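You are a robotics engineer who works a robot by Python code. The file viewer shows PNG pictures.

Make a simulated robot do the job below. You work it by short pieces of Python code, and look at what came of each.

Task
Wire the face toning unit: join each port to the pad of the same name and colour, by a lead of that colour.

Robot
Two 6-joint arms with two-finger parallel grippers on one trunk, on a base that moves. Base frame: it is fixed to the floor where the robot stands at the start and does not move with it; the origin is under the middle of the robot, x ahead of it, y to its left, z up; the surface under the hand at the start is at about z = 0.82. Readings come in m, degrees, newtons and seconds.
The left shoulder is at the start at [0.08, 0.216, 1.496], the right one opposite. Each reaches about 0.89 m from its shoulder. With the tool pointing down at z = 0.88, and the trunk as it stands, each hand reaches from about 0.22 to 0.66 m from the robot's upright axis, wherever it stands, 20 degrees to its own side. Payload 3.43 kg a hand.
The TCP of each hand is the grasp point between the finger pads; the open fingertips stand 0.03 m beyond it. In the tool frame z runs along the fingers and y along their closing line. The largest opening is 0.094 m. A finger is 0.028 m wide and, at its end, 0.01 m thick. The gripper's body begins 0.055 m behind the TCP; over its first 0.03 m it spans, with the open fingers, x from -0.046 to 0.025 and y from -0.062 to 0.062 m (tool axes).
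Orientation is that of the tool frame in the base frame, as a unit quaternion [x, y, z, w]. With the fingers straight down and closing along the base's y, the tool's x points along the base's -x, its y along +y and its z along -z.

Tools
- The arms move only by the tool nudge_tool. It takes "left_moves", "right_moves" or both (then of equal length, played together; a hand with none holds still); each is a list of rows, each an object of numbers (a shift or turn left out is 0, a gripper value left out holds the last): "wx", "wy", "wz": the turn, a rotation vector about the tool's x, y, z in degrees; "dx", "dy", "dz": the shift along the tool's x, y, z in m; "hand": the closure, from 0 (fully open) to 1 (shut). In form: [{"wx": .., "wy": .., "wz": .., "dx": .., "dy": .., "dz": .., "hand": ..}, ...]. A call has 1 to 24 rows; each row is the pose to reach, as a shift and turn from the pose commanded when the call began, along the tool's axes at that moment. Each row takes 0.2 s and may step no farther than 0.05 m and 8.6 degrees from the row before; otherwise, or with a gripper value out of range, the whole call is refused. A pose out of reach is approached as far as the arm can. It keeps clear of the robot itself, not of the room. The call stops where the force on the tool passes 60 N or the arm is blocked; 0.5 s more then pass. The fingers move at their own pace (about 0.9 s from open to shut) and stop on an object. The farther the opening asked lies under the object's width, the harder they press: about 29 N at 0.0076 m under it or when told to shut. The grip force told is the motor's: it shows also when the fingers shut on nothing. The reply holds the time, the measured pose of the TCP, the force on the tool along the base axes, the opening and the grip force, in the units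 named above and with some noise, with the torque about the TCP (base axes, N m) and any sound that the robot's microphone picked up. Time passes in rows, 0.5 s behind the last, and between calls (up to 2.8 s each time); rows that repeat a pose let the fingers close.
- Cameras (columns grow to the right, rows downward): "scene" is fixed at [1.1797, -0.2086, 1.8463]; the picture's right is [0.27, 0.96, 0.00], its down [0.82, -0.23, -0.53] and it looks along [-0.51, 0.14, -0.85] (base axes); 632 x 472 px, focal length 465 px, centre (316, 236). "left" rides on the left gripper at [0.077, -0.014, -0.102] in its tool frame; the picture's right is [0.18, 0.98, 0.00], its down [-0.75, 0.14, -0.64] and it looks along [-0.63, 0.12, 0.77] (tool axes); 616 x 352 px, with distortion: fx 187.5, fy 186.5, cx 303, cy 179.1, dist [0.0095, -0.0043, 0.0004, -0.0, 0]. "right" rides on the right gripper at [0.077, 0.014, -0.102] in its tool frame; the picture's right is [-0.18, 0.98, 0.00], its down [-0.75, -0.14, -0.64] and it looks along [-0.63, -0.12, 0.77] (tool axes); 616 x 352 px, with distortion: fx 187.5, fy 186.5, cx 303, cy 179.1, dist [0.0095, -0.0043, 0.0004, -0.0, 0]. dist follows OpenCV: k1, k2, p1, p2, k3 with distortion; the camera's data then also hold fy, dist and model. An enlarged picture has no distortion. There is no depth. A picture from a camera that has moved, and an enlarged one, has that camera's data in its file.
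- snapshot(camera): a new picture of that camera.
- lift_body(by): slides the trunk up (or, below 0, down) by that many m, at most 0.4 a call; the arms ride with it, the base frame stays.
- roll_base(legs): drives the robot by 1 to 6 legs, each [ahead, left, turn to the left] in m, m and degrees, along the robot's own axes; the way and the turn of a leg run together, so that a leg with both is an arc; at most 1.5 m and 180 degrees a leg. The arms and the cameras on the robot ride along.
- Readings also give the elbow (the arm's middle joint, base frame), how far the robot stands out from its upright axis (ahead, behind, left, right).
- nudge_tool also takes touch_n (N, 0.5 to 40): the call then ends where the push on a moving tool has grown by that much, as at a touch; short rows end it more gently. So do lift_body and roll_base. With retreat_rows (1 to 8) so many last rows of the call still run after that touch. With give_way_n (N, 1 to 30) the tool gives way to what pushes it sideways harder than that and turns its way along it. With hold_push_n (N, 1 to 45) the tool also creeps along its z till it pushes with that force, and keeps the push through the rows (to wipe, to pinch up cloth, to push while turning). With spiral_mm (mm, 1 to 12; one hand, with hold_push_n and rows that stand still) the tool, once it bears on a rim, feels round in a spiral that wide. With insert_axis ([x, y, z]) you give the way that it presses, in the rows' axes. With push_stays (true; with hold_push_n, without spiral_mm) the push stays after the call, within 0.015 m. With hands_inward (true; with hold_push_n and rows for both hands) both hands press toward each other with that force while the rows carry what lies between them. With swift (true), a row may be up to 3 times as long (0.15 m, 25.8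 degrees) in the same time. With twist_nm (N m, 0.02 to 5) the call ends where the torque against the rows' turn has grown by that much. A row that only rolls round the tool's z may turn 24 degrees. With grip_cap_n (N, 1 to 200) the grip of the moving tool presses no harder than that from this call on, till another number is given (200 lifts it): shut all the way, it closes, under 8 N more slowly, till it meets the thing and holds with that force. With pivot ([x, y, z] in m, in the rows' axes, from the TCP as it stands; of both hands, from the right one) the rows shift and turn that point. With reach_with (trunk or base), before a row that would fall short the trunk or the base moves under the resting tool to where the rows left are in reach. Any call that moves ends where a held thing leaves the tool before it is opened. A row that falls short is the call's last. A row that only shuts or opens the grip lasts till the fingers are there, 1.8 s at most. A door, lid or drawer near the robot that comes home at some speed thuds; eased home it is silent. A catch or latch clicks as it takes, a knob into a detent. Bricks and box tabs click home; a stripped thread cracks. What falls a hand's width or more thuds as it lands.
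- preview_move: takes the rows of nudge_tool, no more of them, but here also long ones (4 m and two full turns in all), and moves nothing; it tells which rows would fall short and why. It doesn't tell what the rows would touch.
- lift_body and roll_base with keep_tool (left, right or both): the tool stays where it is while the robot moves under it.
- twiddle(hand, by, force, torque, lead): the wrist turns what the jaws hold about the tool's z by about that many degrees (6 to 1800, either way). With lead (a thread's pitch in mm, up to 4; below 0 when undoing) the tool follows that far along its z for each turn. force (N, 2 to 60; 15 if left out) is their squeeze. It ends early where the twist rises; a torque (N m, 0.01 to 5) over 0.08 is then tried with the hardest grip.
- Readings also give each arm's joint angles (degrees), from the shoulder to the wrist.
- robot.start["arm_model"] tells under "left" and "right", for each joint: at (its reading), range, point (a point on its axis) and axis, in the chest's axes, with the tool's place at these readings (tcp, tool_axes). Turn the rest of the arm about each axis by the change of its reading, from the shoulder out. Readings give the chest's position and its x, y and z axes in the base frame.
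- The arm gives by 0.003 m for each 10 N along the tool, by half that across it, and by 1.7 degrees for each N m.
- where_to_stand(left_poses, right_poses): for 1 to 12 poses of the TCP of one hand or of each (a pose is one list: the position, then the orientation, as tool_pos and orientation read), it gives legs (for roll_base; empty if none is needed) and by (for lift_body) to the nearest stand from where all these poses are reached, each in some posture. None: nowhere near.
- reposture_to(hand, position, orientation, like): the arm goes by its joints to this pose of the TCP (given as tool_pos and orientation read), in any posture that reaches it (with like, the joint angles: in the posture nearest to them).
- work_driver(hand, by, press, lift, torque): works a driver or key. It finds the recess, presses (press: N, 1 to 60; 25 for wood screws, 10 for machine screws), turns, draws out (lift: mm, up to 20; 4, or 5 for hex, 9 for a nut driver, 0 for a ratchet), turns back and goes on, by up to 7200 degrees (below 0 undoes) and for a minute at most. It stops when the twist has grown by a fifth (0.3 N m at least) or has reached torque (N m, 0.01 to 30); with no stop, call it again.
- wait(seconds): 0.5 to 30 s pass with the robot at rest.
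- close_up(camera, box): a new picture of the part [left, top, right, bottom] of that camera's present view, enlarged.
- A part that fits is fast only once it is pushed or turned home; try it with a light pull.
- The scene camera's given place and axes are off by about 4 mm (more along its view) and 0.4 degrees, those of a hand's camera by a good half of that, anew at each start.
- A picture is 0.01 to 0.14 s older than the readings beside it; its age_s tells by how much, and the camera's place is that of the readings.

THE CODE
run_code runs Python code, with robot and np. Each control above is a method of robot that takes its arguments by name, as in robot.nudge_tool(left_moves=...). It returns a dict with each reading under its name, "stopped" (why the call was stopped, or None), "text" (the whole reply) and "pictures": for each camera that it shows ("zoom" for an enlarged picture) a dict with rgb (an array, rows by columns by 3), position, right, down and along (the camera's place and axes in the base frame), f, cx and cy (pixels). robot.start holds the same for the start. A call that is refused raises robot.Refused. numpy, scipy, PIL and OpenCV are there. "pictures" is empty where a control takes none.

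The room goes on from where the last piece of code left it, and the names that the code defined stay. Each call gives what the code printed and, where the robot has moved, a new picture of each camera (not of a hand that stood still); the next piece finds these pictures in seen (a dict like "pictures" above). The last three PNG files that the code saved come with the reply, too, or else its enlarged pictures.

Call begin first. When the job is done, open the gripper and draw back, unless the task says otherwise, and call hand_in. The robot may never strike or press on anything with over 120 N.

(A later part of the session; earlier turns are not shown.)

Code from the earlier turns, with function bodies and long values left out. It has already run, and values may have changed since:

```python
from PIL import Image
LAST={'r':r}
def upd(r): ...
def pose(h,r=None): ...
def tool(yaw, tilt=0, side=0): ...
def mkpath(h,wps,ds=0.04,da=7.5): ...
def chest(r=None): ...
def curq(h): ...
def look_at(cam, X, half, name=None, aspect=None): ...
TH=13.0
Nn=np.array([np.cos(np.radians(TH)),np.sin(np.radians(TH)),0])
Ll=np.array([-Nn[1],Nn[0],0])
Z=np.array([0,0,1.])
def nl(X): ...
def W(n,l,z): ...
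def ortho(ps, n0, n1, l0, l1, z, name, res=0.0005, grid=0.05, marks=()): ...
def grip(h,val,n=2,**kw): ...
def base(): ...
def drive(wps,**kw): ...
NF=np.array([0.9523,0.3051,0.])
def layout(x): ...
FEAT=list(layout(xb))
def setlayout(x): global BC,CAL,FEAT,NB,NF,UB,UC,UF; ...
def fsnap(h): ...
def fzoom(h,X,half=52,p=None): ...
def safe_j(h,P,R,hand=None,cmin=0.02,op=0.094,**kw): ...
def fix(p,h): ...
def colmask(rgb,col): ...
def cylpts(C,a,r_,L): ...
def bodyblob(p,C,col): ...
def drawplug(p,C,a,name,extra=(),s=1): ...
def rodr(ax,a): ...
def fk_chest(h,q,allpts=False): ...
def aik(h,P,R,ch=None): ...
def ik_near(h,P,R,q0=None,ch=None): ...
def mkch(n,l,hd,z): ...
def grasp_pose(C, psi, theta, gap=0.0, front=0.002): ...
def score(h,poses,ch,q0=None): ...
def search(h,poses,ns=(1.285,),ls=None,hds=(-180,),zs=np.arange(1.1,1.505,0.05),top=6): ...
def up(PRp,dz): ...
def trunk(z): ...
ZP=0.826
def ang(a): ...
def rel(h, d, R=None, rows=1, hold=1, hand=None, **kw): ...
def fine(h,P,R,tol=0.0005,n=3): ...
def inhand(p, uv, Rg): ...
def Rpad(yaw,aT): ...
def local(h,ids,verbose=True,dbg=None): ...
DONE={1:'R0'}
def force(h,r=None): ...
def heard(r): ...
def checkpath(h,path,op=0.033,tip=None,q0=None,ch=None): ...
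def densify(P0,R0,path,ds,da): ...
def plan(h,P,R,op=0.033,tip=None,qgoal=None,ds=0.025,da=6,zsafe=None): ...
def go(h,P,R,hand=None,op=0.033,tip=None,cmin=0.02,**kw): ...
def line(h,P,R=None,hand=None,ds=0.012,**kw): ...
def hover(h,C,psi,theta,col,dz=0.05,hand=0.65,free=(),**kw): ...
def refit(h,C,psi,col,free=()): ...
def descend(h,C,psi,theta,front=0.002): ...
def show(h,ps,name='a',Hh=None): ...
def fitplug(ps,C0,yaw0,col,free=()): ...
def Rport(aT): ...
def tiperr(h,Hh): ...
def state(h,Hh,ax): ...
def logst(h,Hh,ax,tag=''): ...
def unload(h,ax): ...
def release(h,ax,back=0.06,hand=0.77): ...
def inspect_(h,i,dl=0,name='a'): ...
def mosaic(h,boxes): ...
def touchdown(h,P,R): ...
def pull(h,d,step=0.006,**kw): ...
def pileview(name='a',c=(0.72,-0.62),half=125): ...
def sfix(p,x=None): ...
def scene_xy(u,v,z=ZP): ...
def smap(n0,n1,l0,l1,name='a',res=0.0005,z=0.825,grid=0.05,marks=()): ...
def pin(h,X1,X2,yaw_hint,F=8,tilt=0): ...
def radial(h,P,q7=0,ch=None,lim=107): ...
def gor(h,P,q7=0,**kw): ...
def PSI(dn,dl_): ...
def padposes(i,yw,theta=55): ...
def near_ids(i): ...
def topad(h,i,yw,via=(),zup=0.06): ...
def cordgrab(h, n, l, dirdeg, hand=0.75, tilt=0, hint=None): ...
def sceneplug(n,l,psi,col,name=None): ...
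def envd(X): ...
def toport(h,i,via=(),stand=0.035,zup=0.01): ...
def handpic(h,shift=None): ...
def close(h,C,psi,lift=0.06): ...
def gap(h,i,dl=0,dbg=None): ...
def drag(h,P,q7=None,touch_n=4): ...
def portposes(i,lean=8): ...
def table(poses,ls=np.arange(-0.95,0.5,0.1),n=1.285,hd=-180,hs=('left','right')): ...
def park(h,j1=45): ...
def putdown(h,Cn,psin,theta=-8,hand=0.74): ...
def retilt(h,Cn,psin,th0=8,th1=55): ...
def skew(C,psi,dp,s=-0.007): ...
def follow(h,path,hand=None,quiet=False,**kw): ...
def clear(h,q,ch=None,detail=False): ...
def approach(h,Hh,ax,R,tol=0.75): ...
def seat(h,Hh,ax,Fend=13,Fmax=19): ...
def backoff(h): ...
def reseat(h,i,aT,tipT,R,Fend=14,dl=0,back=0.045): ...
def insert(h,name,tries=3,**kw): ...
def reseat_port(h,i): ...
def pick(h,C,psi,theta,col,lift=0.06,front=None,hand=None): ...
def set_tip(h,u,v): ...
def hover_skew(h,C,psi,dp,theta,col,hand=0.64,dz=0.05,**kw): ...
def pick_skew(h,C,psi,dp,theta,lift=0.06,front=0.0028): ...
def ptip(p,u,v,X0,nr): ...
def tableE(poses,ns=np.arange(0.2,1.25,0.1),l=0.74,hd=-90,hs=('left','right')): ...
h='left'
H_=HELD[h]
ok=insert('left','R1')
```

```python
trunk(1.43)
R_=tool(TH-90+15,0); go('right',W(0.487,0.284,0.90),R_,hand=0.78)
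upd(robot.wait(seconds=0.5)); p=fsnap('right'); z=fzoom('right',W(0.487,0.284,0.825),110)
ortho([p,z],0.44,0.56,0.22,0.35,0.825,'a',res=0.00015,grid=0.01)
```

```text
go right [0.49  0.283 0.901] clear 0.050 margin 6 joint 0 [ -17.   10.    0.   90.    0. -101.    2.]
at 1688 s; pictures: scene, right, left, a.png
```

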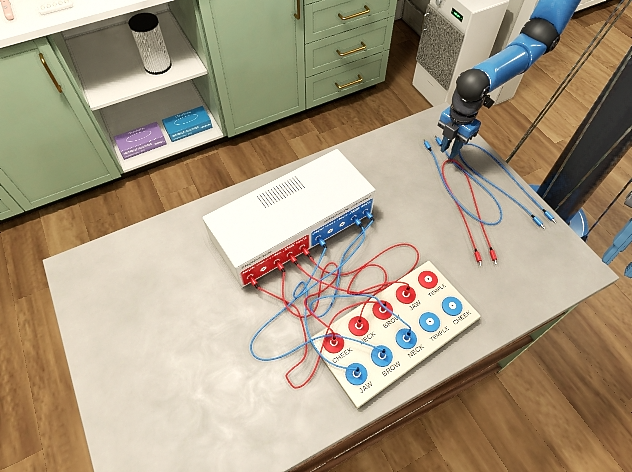

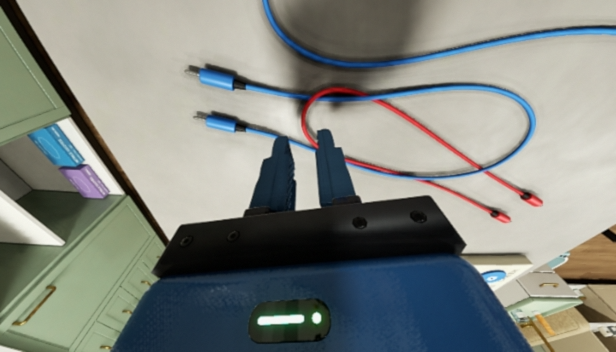

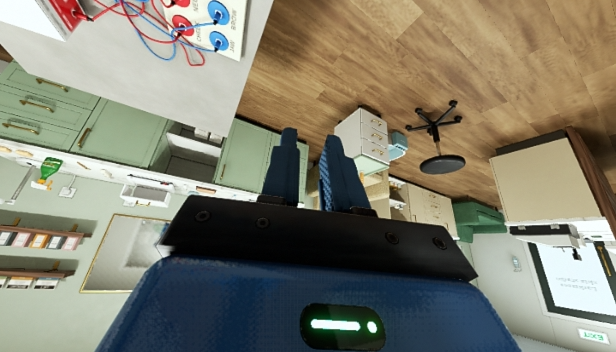

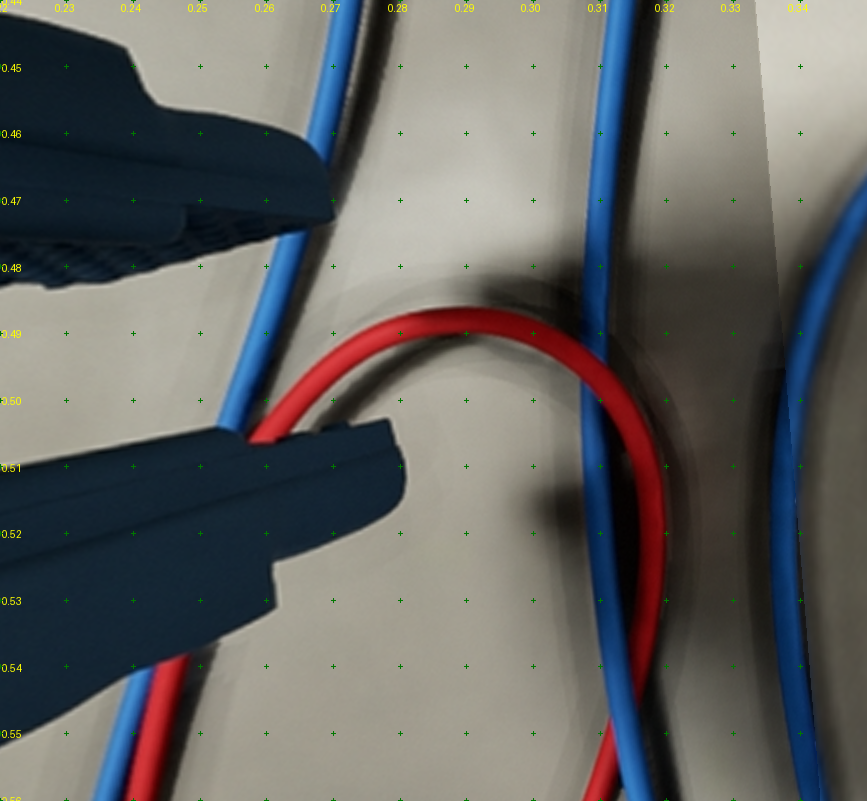

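```python
cordgrab('left',0.724,0.276,90,hand=0.72,hint=TH-90)
R_=tool(TH-90+5,0); P_=W(0.4885,0.286,0.85)
line('right',P_+Z*0.025,R_); fine('right',P_+Z*0.025,R_,tol=0.001,n=2); line('right',P_+Z*0.003,R_,touch_n=3)
r=grip('right',1.0,3); print(r['right_opening'])
pull('right',[0,0,0.014],step=0.004)
z2=look_at('scene',W(0.50,0.29,0.83),100); Image.fromarray(z2['rgb']).save('a.png')
```

```text
go left [0.723 0.277 0.912] clear 0.060 margin 5 joint 0 [ -11.   10.    0.   94.   -0. -103.   10.] 
touch True [0.7255 0.2765 0.8494]
cord open 0.0033
0.003
pull [0.489 0.287 0.868] [ 0.8 -0.4  0. ] open 0.0030 None
at 1704 s; pictures: scene, right, left, a.png
```

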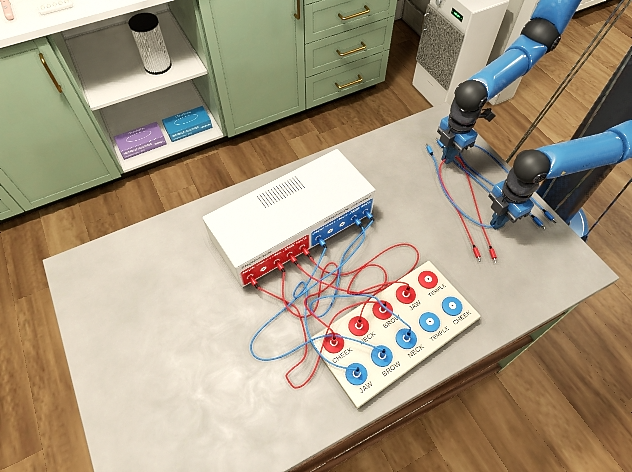

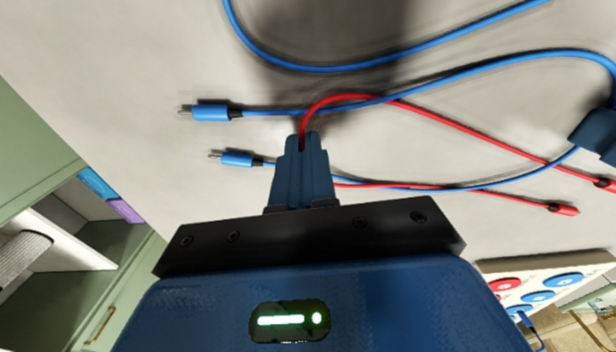

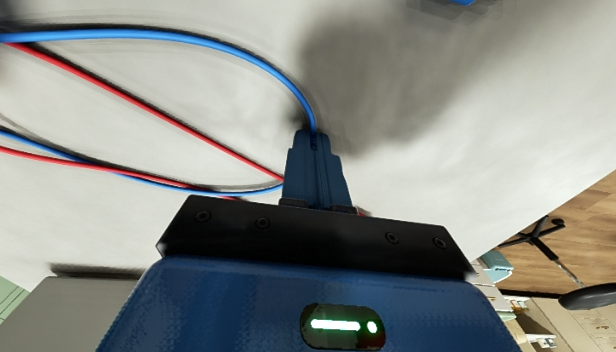

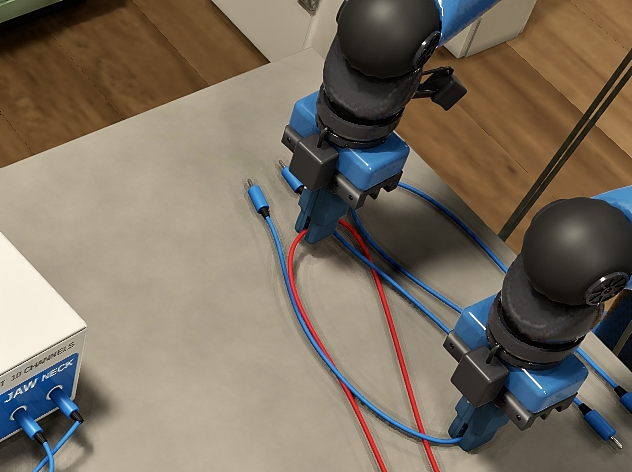

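```python
pull('left',Z*0.02,step=0.005); r=pull('left',Nn*0.10+Z*0.02,step=0.006,touch_n=3)
p1=fsnap('right')
if not r['stopped']: r=pull('left',Nn*0.07+Z*0.03,step=0.006,touch_n=3)
z2=look_at('scene',W(0.60,0.29,0.83),130); Image.fromarray(z2['rgb']).save('a.png'); Image.fromarray(p1['rgb']).save('b.png')
```

```text
pull [0.726 0.277 0.871] [ 0.5 -0.3 -0.1] open 0.0033 None 
pull [0.825 0.275 0.89 ] [-0.8 -0.8 -0.4] open 0.0033 None 
pull [0.895 0.277 0.921] [-0.4 -0.3 -0.3] open 0.0033 None
at 1714 s; pictures: scene, left, a.png, b.png
```

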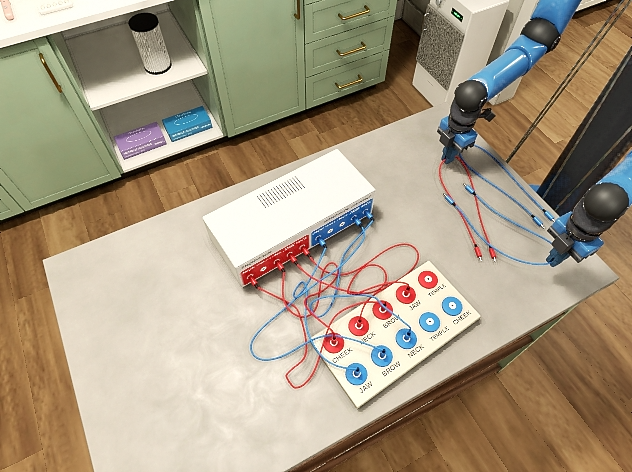

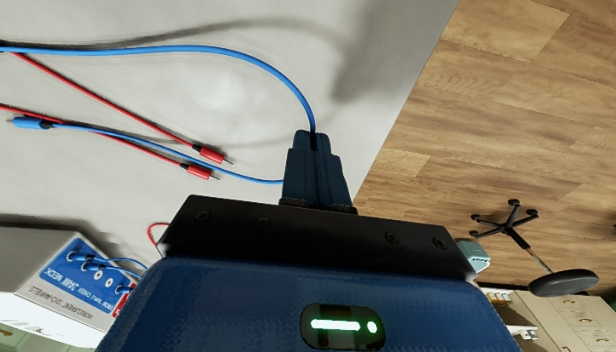

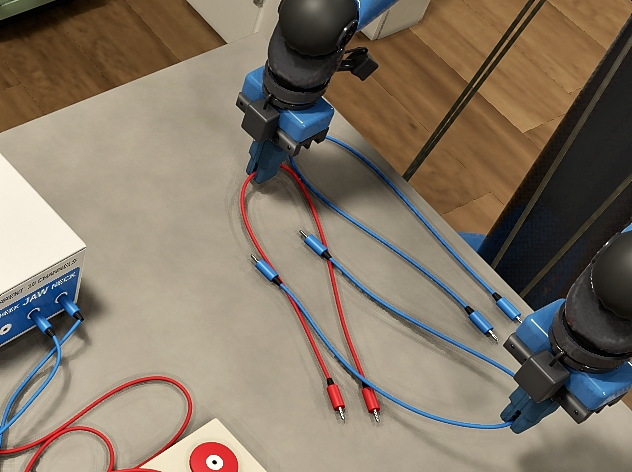

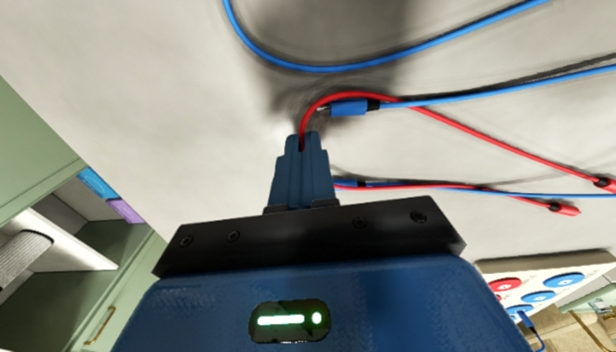

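```python
r=drag('left',W(0.90,0.30,1.08),touch_n=3)
z1=look_at('scene',W(0.68,0.29,0.83),130)
r=drag('left',W(0.97,0.32,1.05),touch_n=3)
z2=look_at('scene',W(0.68,0.29,0.83),130); Image.fromarray(np.hstack([z1['rgb'],z2['rgb']])).save('a.png')
```

```text
drag [0.9   0.299 1.08 ] [-0.1 -0.5 -0.4] open 0.0030 
drag [0.971 0.319 1.048] [ 0.3  0.  -0.2] open 0.0034
at 1725 s; pictures: scene, left, a.png
```

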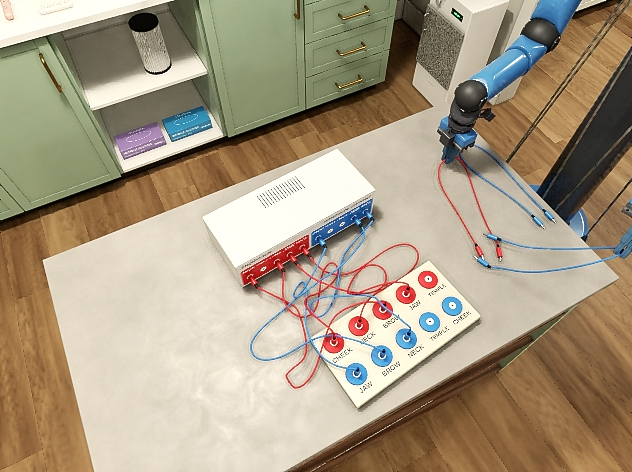

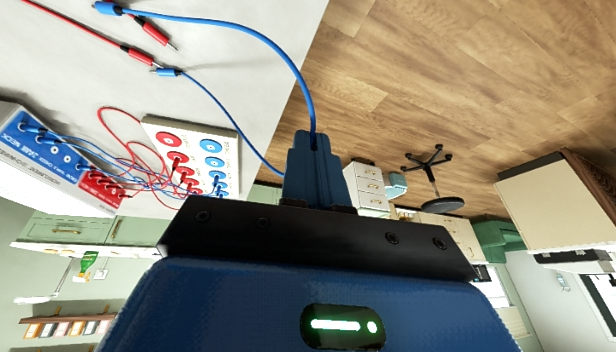

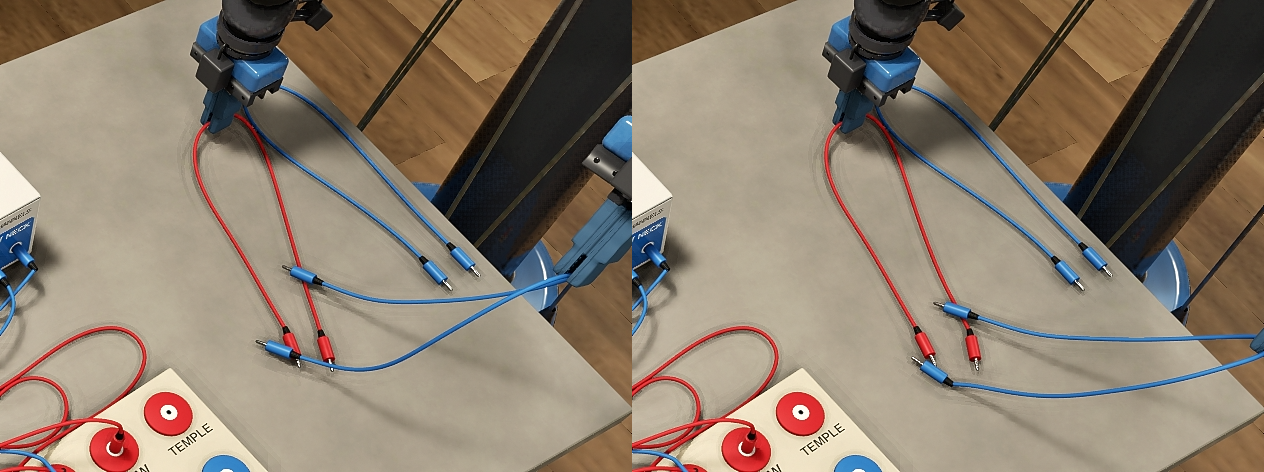

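```python
r=drag('left',W(0.93,0.27,1.19),touch_n=3)
rel('right',-Z*0.012,rows=3,touch_n=3); grip('right',0.78,2); rel('right',Z*0.07,rows=5,touch_n=4)
gor('right',W(0.25,0.25,1.10),0)
z1=look_at('scene',W(0.85,0.25,0.9),200); Image.fromarray(z1['rgb']).save('a.png'); print(np.round(curq('left')),LAST['r']['left_opening'])
```

```text
drag [0.929 0.27  1.191] [ 0.2 -0.5  0.3] open 0.0031 
go right [0.25 0.25 1.1 ] clear 0.077 margin 7 line 0 [  15.   11.    0.  124.    0. -107.    0.] 
[  17.   10.    0.  140.   -0. -106.  -13.] 0.0031
at 1743 s; pictures: scene, right, left, a.png
```

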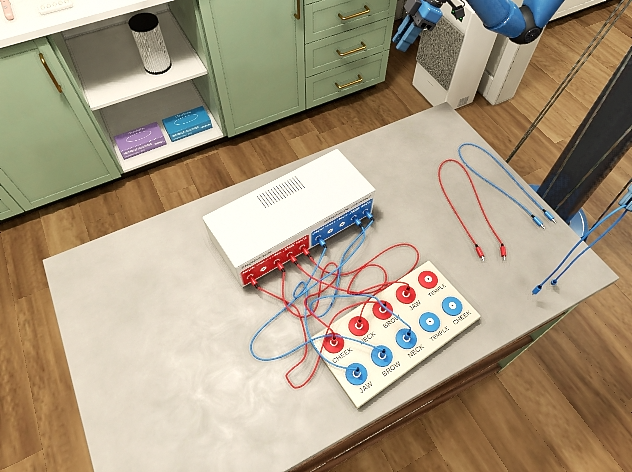

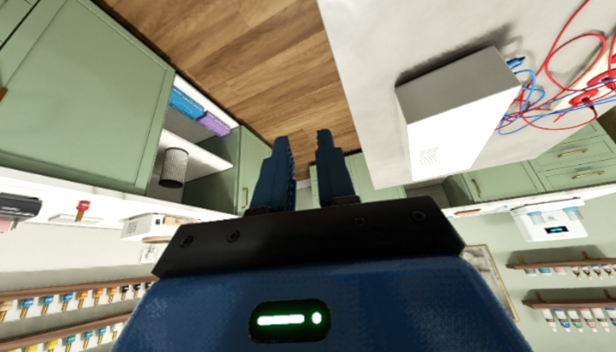

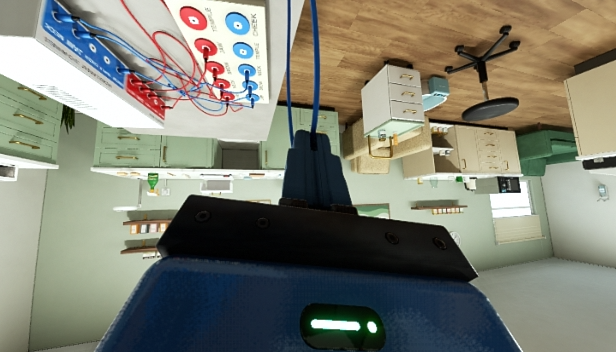

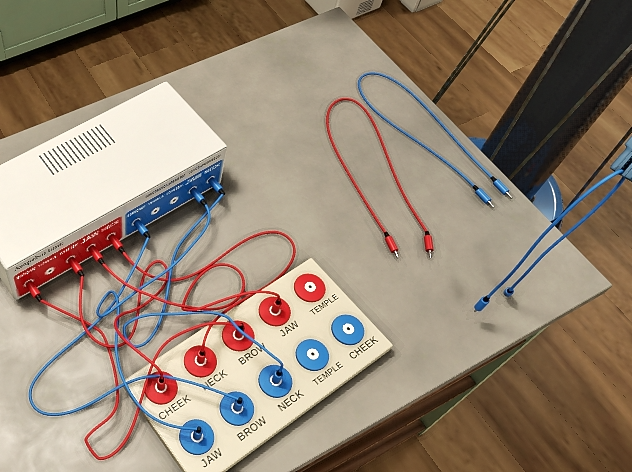

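```python
h='left'; trunk(1.5)
def radq(h,P,j7):
    for s in (1,-1):
        P1,R1,q=radial(h,P,s*j7)
        if abs(q[6]-j7)<5: return P1,R1,q
wp=[radq(h,W(0.90,0.17,1.21),80),radq(h,W(0.90,0.19,1.15),80),radq(h,W(0.90,0.29,1.05),76),radq(h,W(0.90,0.385,0.94),72),radq(h,W(0.90,0.41,0.875),70)]
for w in wp: print(np.round(w[2]))
p0=mkpath(h,[wp[0][:2]],0.02,6); p1=mkpath(h,[w[:2] for w in wp],0.012,6); print(checkpath(h,p1,0.003)[0])
assert checkpath(h,p1,0.003)[0]>0
r=follow(h,p0,quiet=True); z1=look_at('scene',W(0.85,0.25,0.9),200)
p1=mkpath(h,[w[:2] for w in wp[1:]],0.012,6); r=follow(h,p1,quiet=True); print(r['stopped'],r['left_opening'],heard(r))
z2=look_at('scene',W(0.85,0.25,0.9),200); Image.fromarray(np.hstack([z1['rgb'],z2['rgb']])).save('a.png')
```

```text
[  11.   24.    0.  113.    0. -107.   80.]
[  11.   20.    0.  109.    0. -107.   80.]
[  14.    6.    0.  111.    0. -107.   76.]
[ 18.  -6.   0. 105.   0. -99.  72.]
[ 20.  -9.   0.  96.   0. -87.  70.]
0.025000000000000022
None 0.0031
at 1757 s; pictures: scene, right, left, a.png
```

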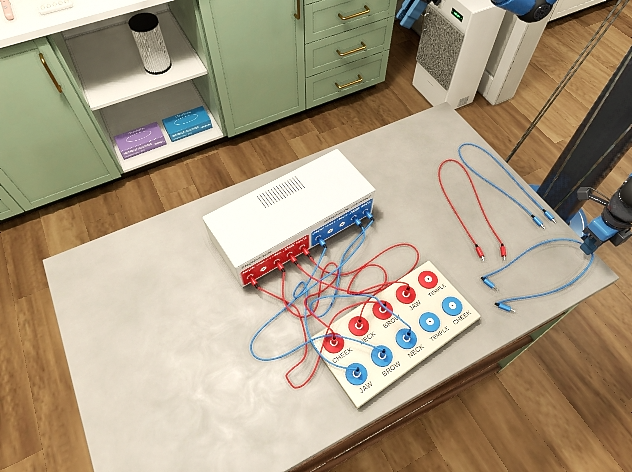

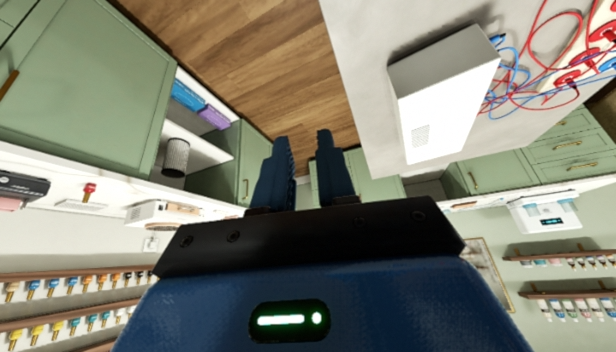

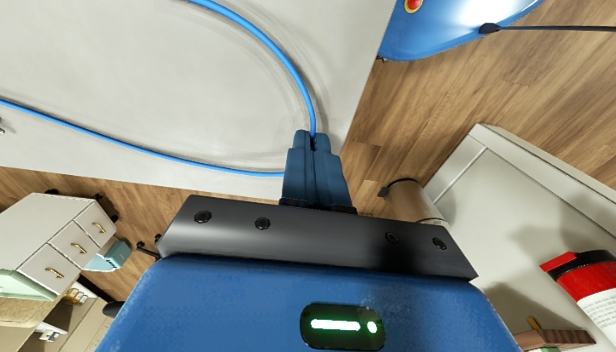

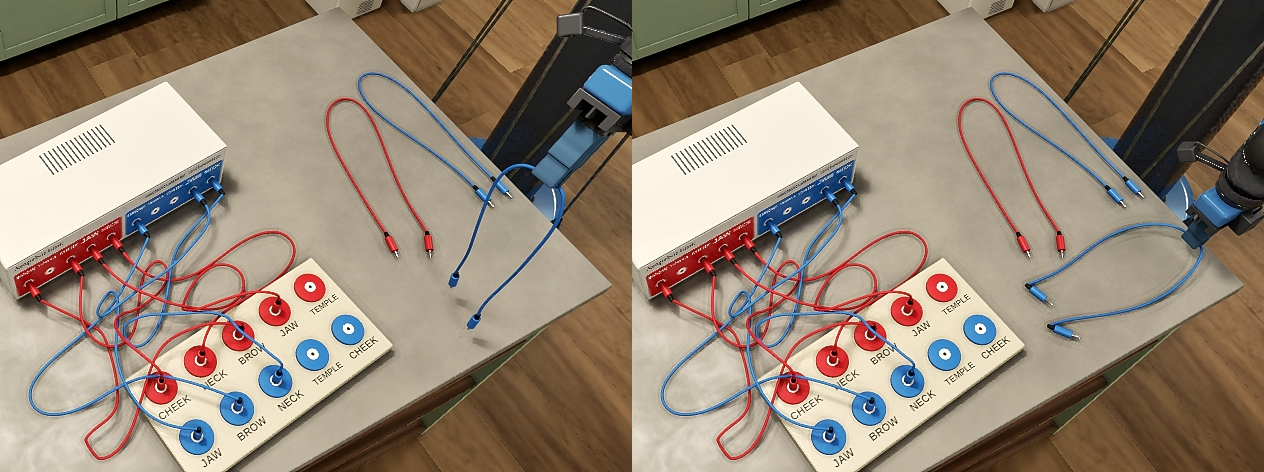

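```python
b_=base(); drive([(b_[0],b_[1]+0.075,-90)])
z1=look_at('scene',W(0.88,0.25,0.83),120); print(LAST['r']['left_opening'],nl(pose(h)[0]))
Image.fromarray(z1['rgb']).save('a.png')
```

```text
stop None base [  0.585   0.846 -90.085] [0.3794, 0.9502, -77.3] [0.3793, 0.9556, 1.4987]
0.0031 [0.8989 0.4892 0.8769]
at 1760 s; pictures: scene, right, left, a.png
```

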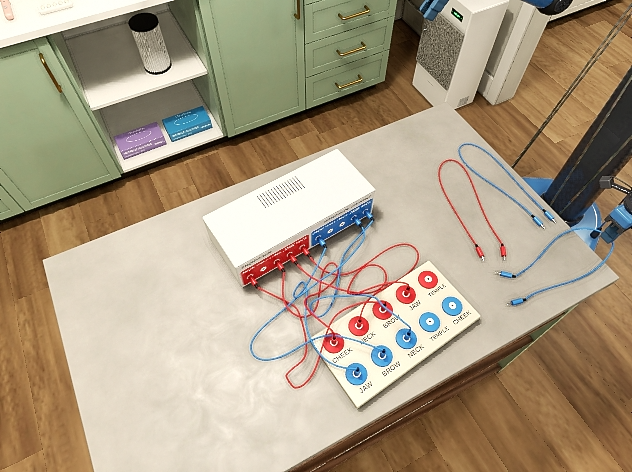

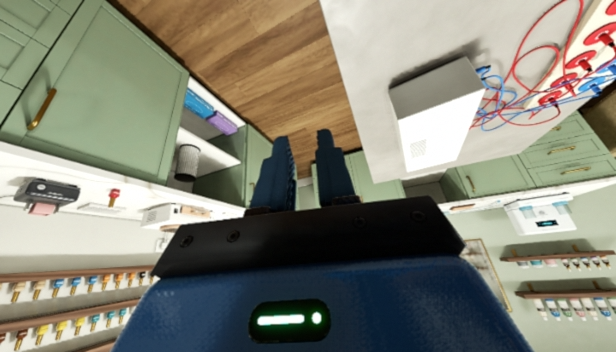

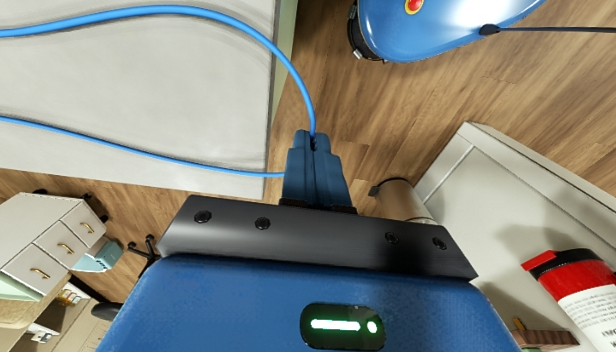

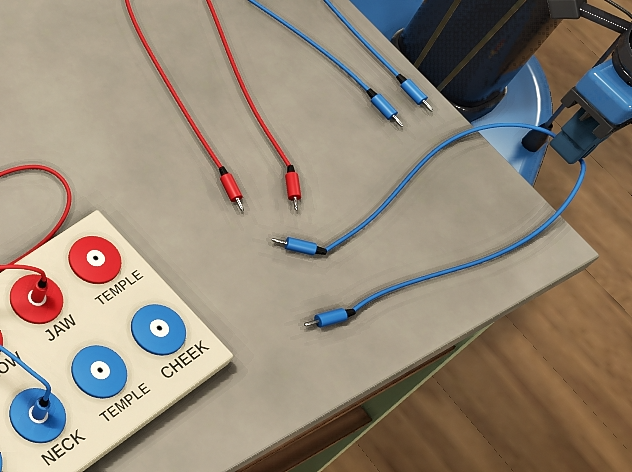

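```python
rel(h,-Z*0.022-Ll*0.012,rows=4,touch_n=3); grip(h,0.72,3); r=rel(h,Z*0.07,rows=6,touch_n=4); print(heard(r))
gor(h,W(1.08,0.35,1.12),0)
ps=smap(0.42,1.02,0.0,0.52,'a',res=0.0006)
```

```text
go left [1.08  0.35  1.118] clear 0.045 margin 9 line 0 [  34.   18.    0.  106.    0. -106.    0.]
at 1770 s; pictures: scene, right, left, a.png
```

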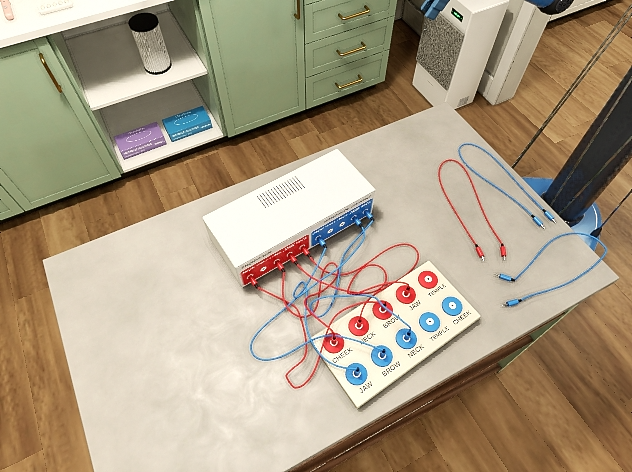

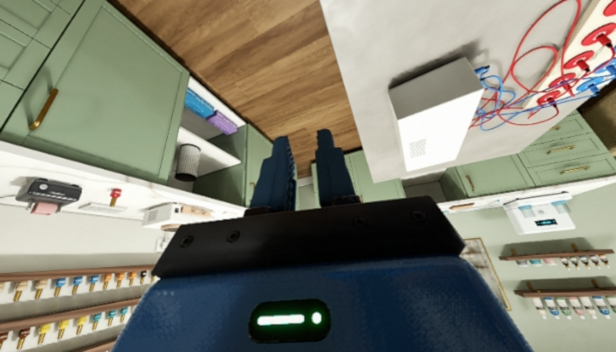

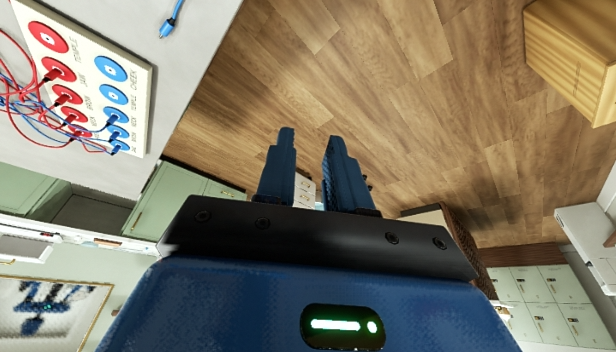

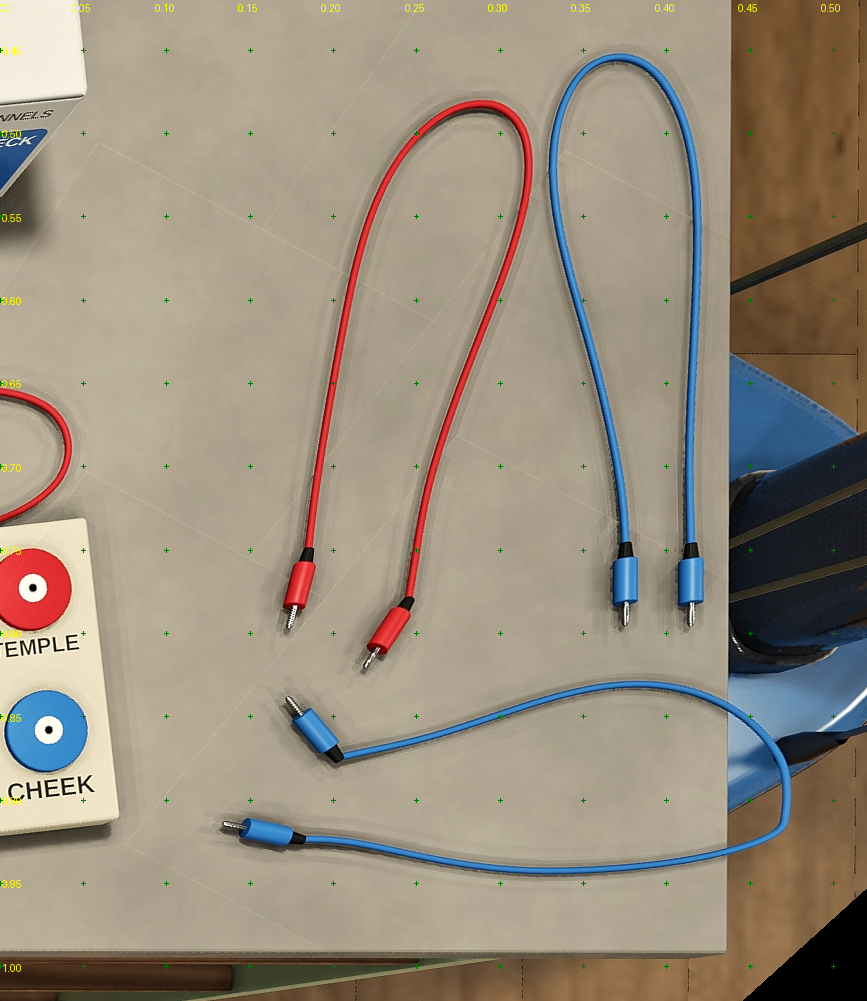

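```python
C,psi=sceneplug(0.770,0.180,PSI(0.97,-0.22),'red','b')
g=grasp_pose(C,psi,55)
park('right',j1=20); gor('left',W(0.90,0.25,1.15),0)
drive([(0.48,0.745,-90)]); trunk(1.34)
b=score('left',[up(g,0.05),g],chest()); print(b[:3],np.round(b[3][0]), score('left',padposes(4,90),chest())[:3])
C,psi=hover('left',C,psi,55,'red',hand=0.68,qgoal=b[3][0])
```

```text
scene plug [0.771 0.179 0.826] psi -1 fit 0.23
go right [0.147 0.147 1.362] clear 0.155 margin 4 joint 0 [  20.   55.    0.   85.   -0. -110.    0.] 
go left [0.9   0.25  1.153] clear 0.168 margin 8 line 0 [  11.   22.    0.  106.    0. -106.   -0.] 
stop None base [  0.477   0.743 -90.191] [0.299, 0.8349, -77.2] [0.2976, 0.8317, 1.4977]
(2, 20.41535429318391, np.float64(0.0425301991933643)) [-13.  15.   0.  84. -55. -95. -98.] (2, 40.2791055568984, np.float64(0.09075060844861255))
go left [0.749 0.186 0.898] clear 0.050 margin 9 line 0 [-14.  15.   0.  84. -55. -95. -98.] 
plug [0.7728 0.1815 0.826 ] psi -1.6 fit 0.09
at 1786 s; pictures: scene, right, left, b.png, a.png
```

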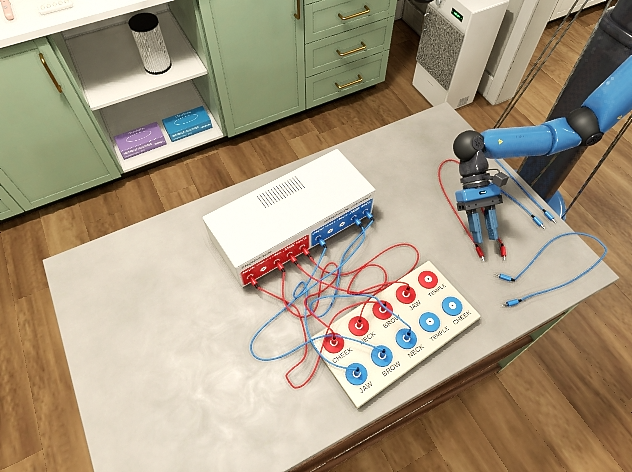

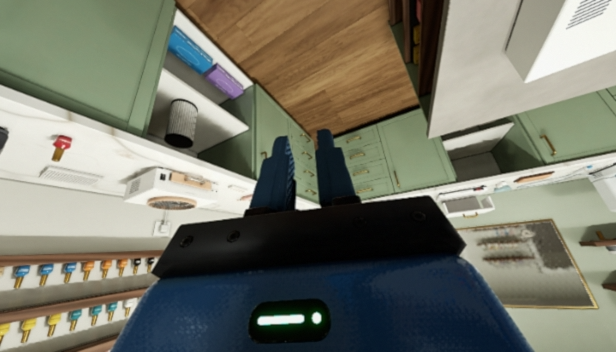

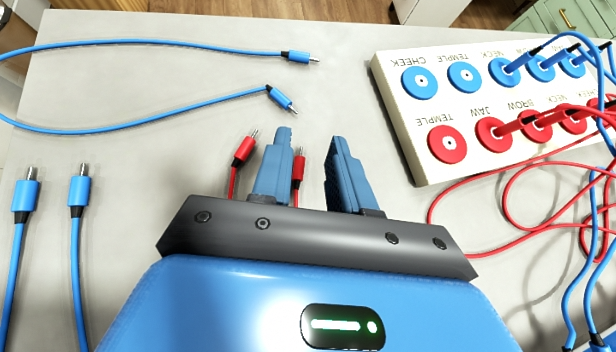

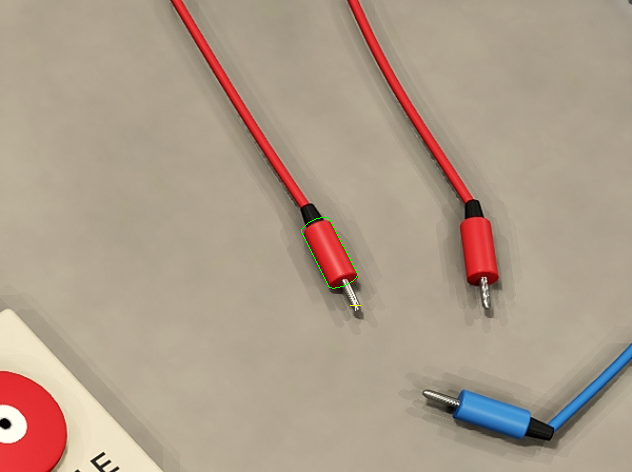

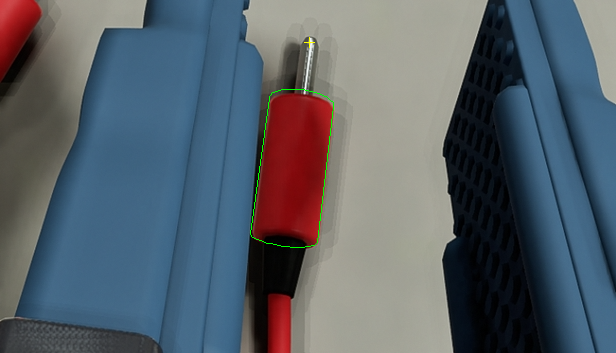

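```python
pick('left',C,psi,55,'red',lift=0.06,front=0.0025,hand=0.70)
topad('left',4,90,via=[W(0.75,0.12,0.92)])
```

```text
touch True err mm [-1.3 -0.1 -0.1] [0.2 0.1 0.7]
refit shift mm [-0.2 -1.3  0. ] dpsi -0.4 fit 0.08
open 0.0107 tip [0.0106 0.     0.0546]
lifted: open 0.0107 [ 0.8 -0.3 -1.1] None
go left [0.749 0.143 0.97 ] clear 0.063 margin 17 line 0 [  8.  13.   0. 109.   5. -88.  -6.] 
go left [0.782 0.03  0.958] clear 0.060 margin 28 line 0 [ 10.  30.   0.  81.   6. -77.  -9.] 
 local [(4, np.float64(8.11)), (9, np.float64(8.13)), (8, np.float64(8.13))] offset nlz mm [0.3998 0.8937 0.2753] rms 0.28
at 1807 s; pictures: scene, left, a.png
```

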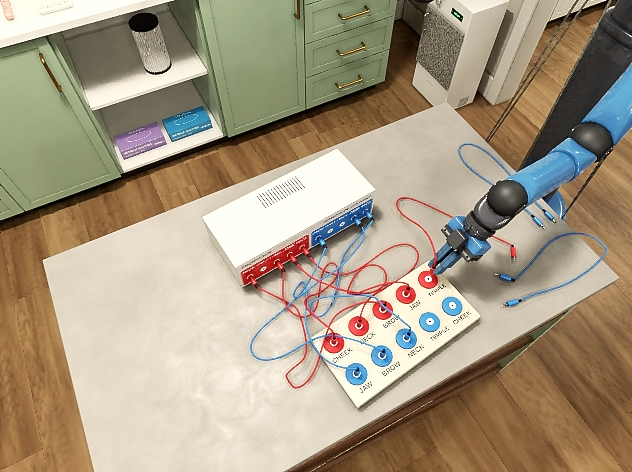

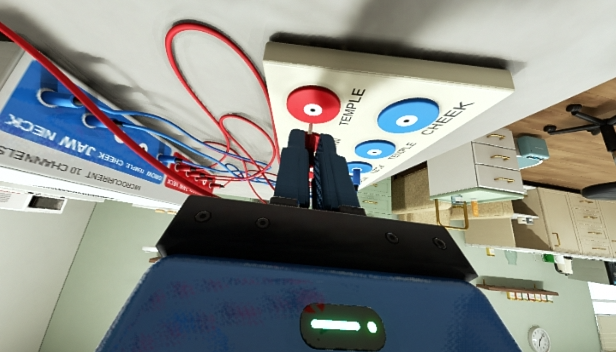

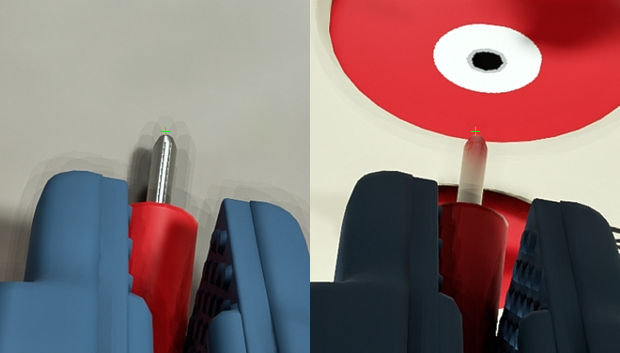

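```python
set_tip('left',165.5,136); ok=insert('left','R4'); print(ok,DONE)
```

```text
tip [0.0106 0.     0.0546] -> [0.0101 0.0001 0.0539]
 start(4) depth -2.0 lat [ 0.4 -0.1  0. ] Fax -0.1 Flat [-0.2  0.   0. ] open 0.0107  
 first depth 4.2 lat [-0.1  0.3  0. ] Fax 1.6 Flat [-2.  -1.5  0. ] open 0.0107  
  4.6/3N 6.9/3N 10.7/7N 10.3/7N 10.8/9N 12.4/9N*SNAP 14.7/9N 14.6/12N 14.7/14N | lat [-0.4 -0.   0. ] Flat 2.0
 unloaded [-0.69 -0.55  2.75]
 released None [-0.2  0.8 -0.2]
gap (-0.26, 57)
True {1: 'R0', 14: 'R0', 2: 'R3', 10: 'R3', 19: 'B2', 7: 'B2', 15: 'B3', 6: 'B3', 0: 'R2', 12: 'R2', 5: 'B1', 18: 'B1', 3: 'R1', 13: 'R1', 4: 'R4'}
at 1829 s; pictures: scene, left, a.png
```

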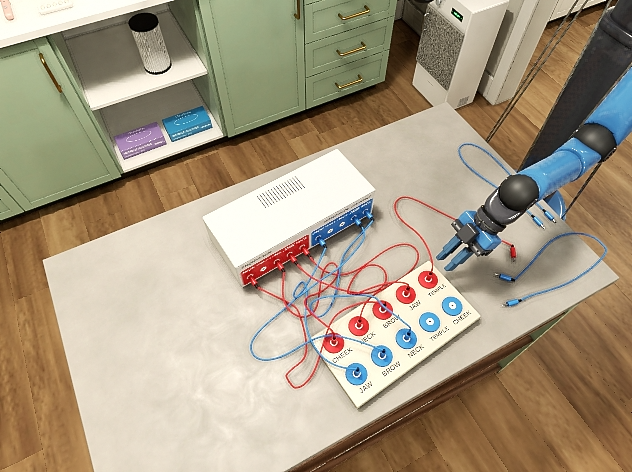

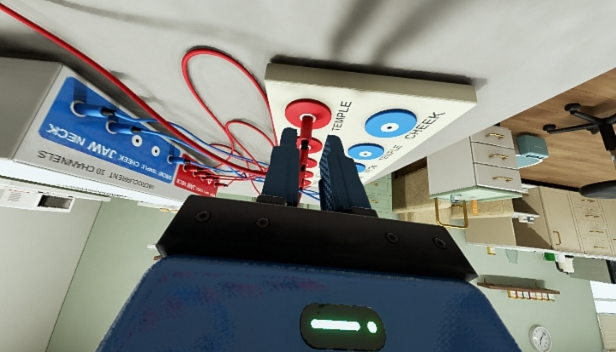

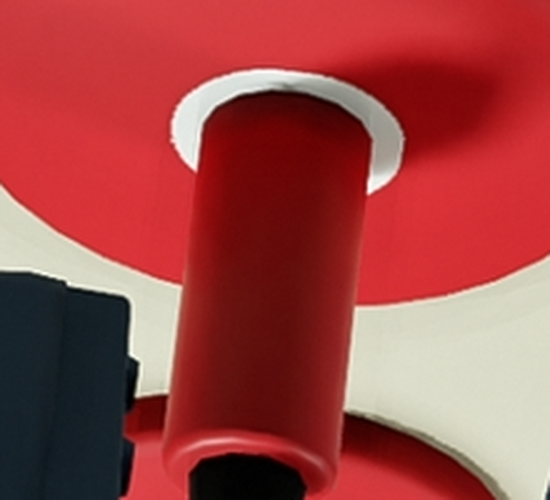

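```python
P,R=pose('left'); rel('left',-R[:,2]*0.02+Z*0.06,rows=4,touch_n=5)
C,psi=sceneplug(0.919,0.16,PSI(-0.18,-0.98),'blue','b')
g=grasp_pose(C,psi,55); tableE([up(g,0.05),g],ns=np.arange(0.45,0.9,0.05),hs=('left',))
b=score('left',[up(g,0.05),g],chest()); print(b[:3],np.round(b[3][0]), score('left',padposes(8,90),chest())[:3])
```

```text
scene plug [0.92  0.159 0.826] psi -88 fit 0.29
  left  0.45:2.0(z1.20-1.45) 0.50:2.0(z1.20-1.50) 0.55:2.0(z1.20-1.50) 0.60:2.0(z1.20-1.50) 0.65:2.0(z1.25-1.50) 0.70:2.0(z1.35-1.50) 0.75:1.7(z1.45-1.45) 0.85:1.6(z1.45-1.45)
(2, 47.53998424720166, np.float64(0.04251460014957885)) [ 40.   9.   0.  92.  44. -66. 124.] (2, np.float64(16.050082064088443), np.float64(0.08471179302953423))
at 1833 s; pictures: scene, left, b.png
```

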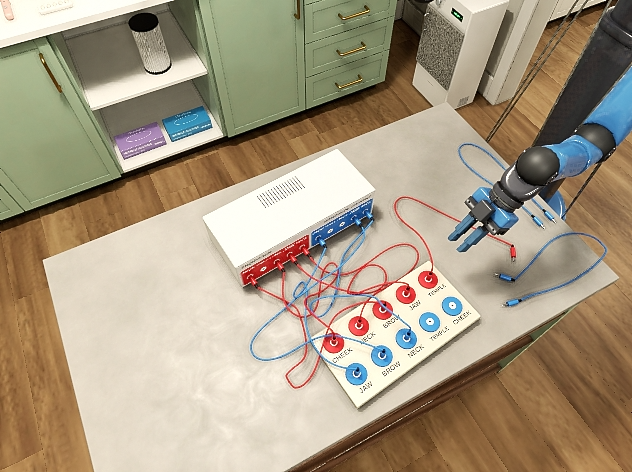

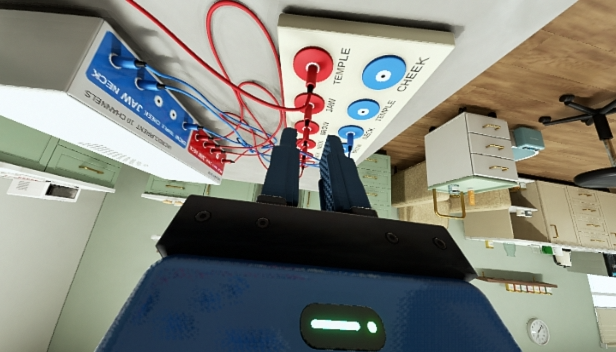

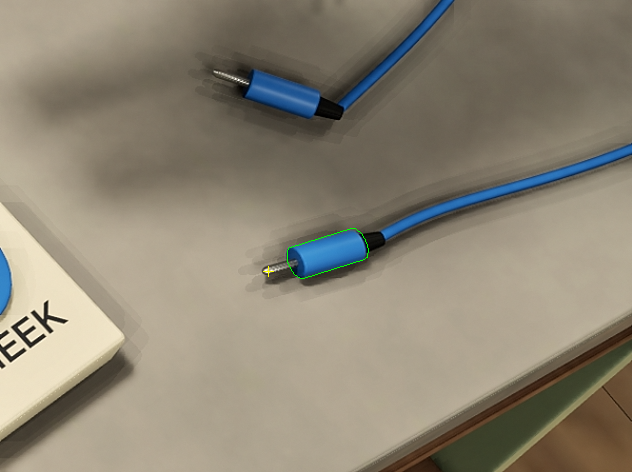

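```python
trunk(1.32)
b=score('left',[up(g,0.05),g],chest())
C,psi=hover('left',C,psi,55,'blue',hand=0.68,qgoal=b[3][0])
```

```text
go left [0.922 0.18  0.898] clear 0.050 margin 30 line 0 [ 40.   9.   0.  96.  42. -69. 127.] 
plug [0.9371 0.132  0.826 ] psi -163.7 fit 8.94
at 1842 s; pictures: scene, right, left, a.png
```

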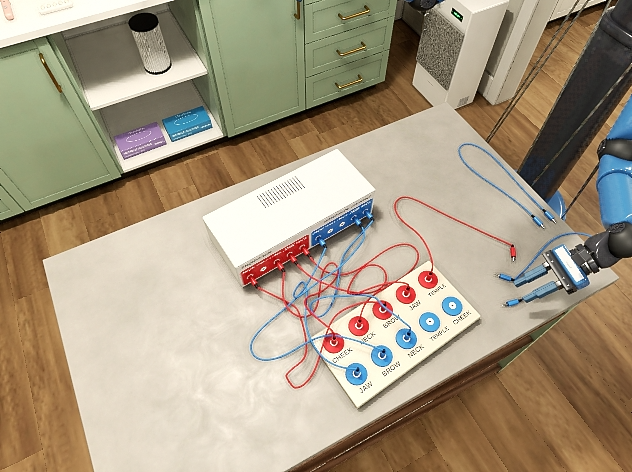

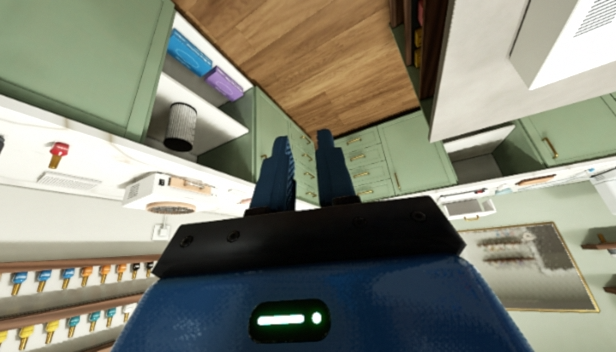

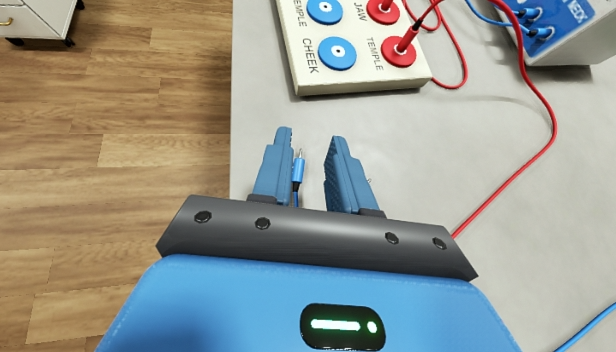

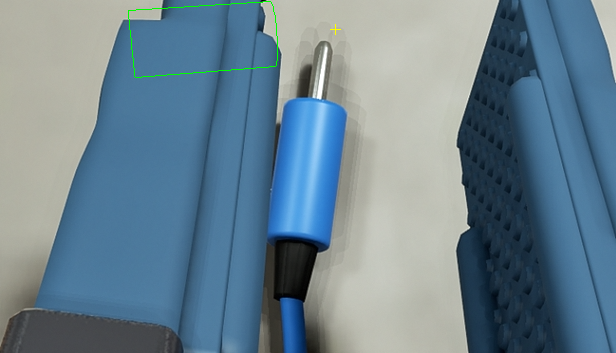

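```python
grip('left',0.55,2); upd(robot.wait(seconds=0.5))
C,psi=refit('left',W(0.92,0.159,ZP),-88,'blue')
```

```text
plug [0.9199 0.1588 0.826 ] psi -89.3 fit 0.05
at 1843 s; pictures: scene, left, a.png
```

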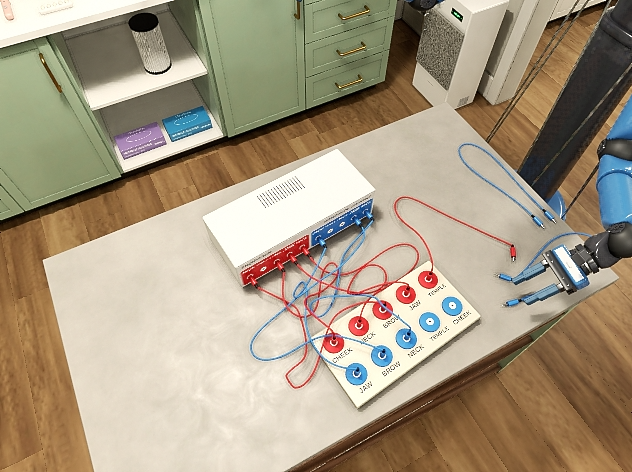

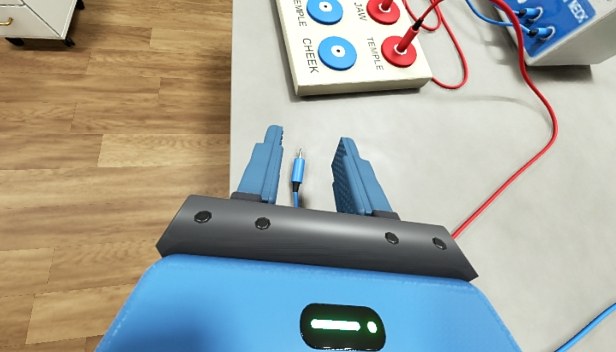

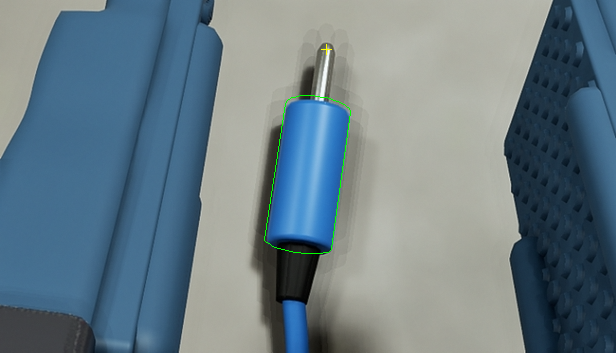

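```python
pick('left',C,psi,55,'blue',lift=0.06,front=0.0025,hand=0.68)
topad('left',8,90,via=[W(0.90,0.08,0.93)])
```

```text
touch True err mm [-1.   0.3 -0.3] [0.6 1.5 1.4]
refit shift mm [0.3 0.2 0. ] dpsi 0.4 fit 0.06
open 0.0107 tip [0.0096 0.     0.0531]
lifted: open 0.0106 [ 0.3 -0.2 -0.4] None
go left [0.899 0.103 0.98 ] clear 0.061 margin 27 line 0 [ 25.  27.   0.  94.  14. -89. -21.] 
go left [ 0.87  -0.031  0.957] clear 0.060 margin 28 line 0 [ 17.  45.   0.  57.  11. -69. -18.] 
 local [(8, np.float64(8.12)), (9, np.float64(8.12))] offset nlz mm [-0.0246  1.8043  0.1493] rms 0.44
at 1867 s; pictures: scene, left, a.png
```

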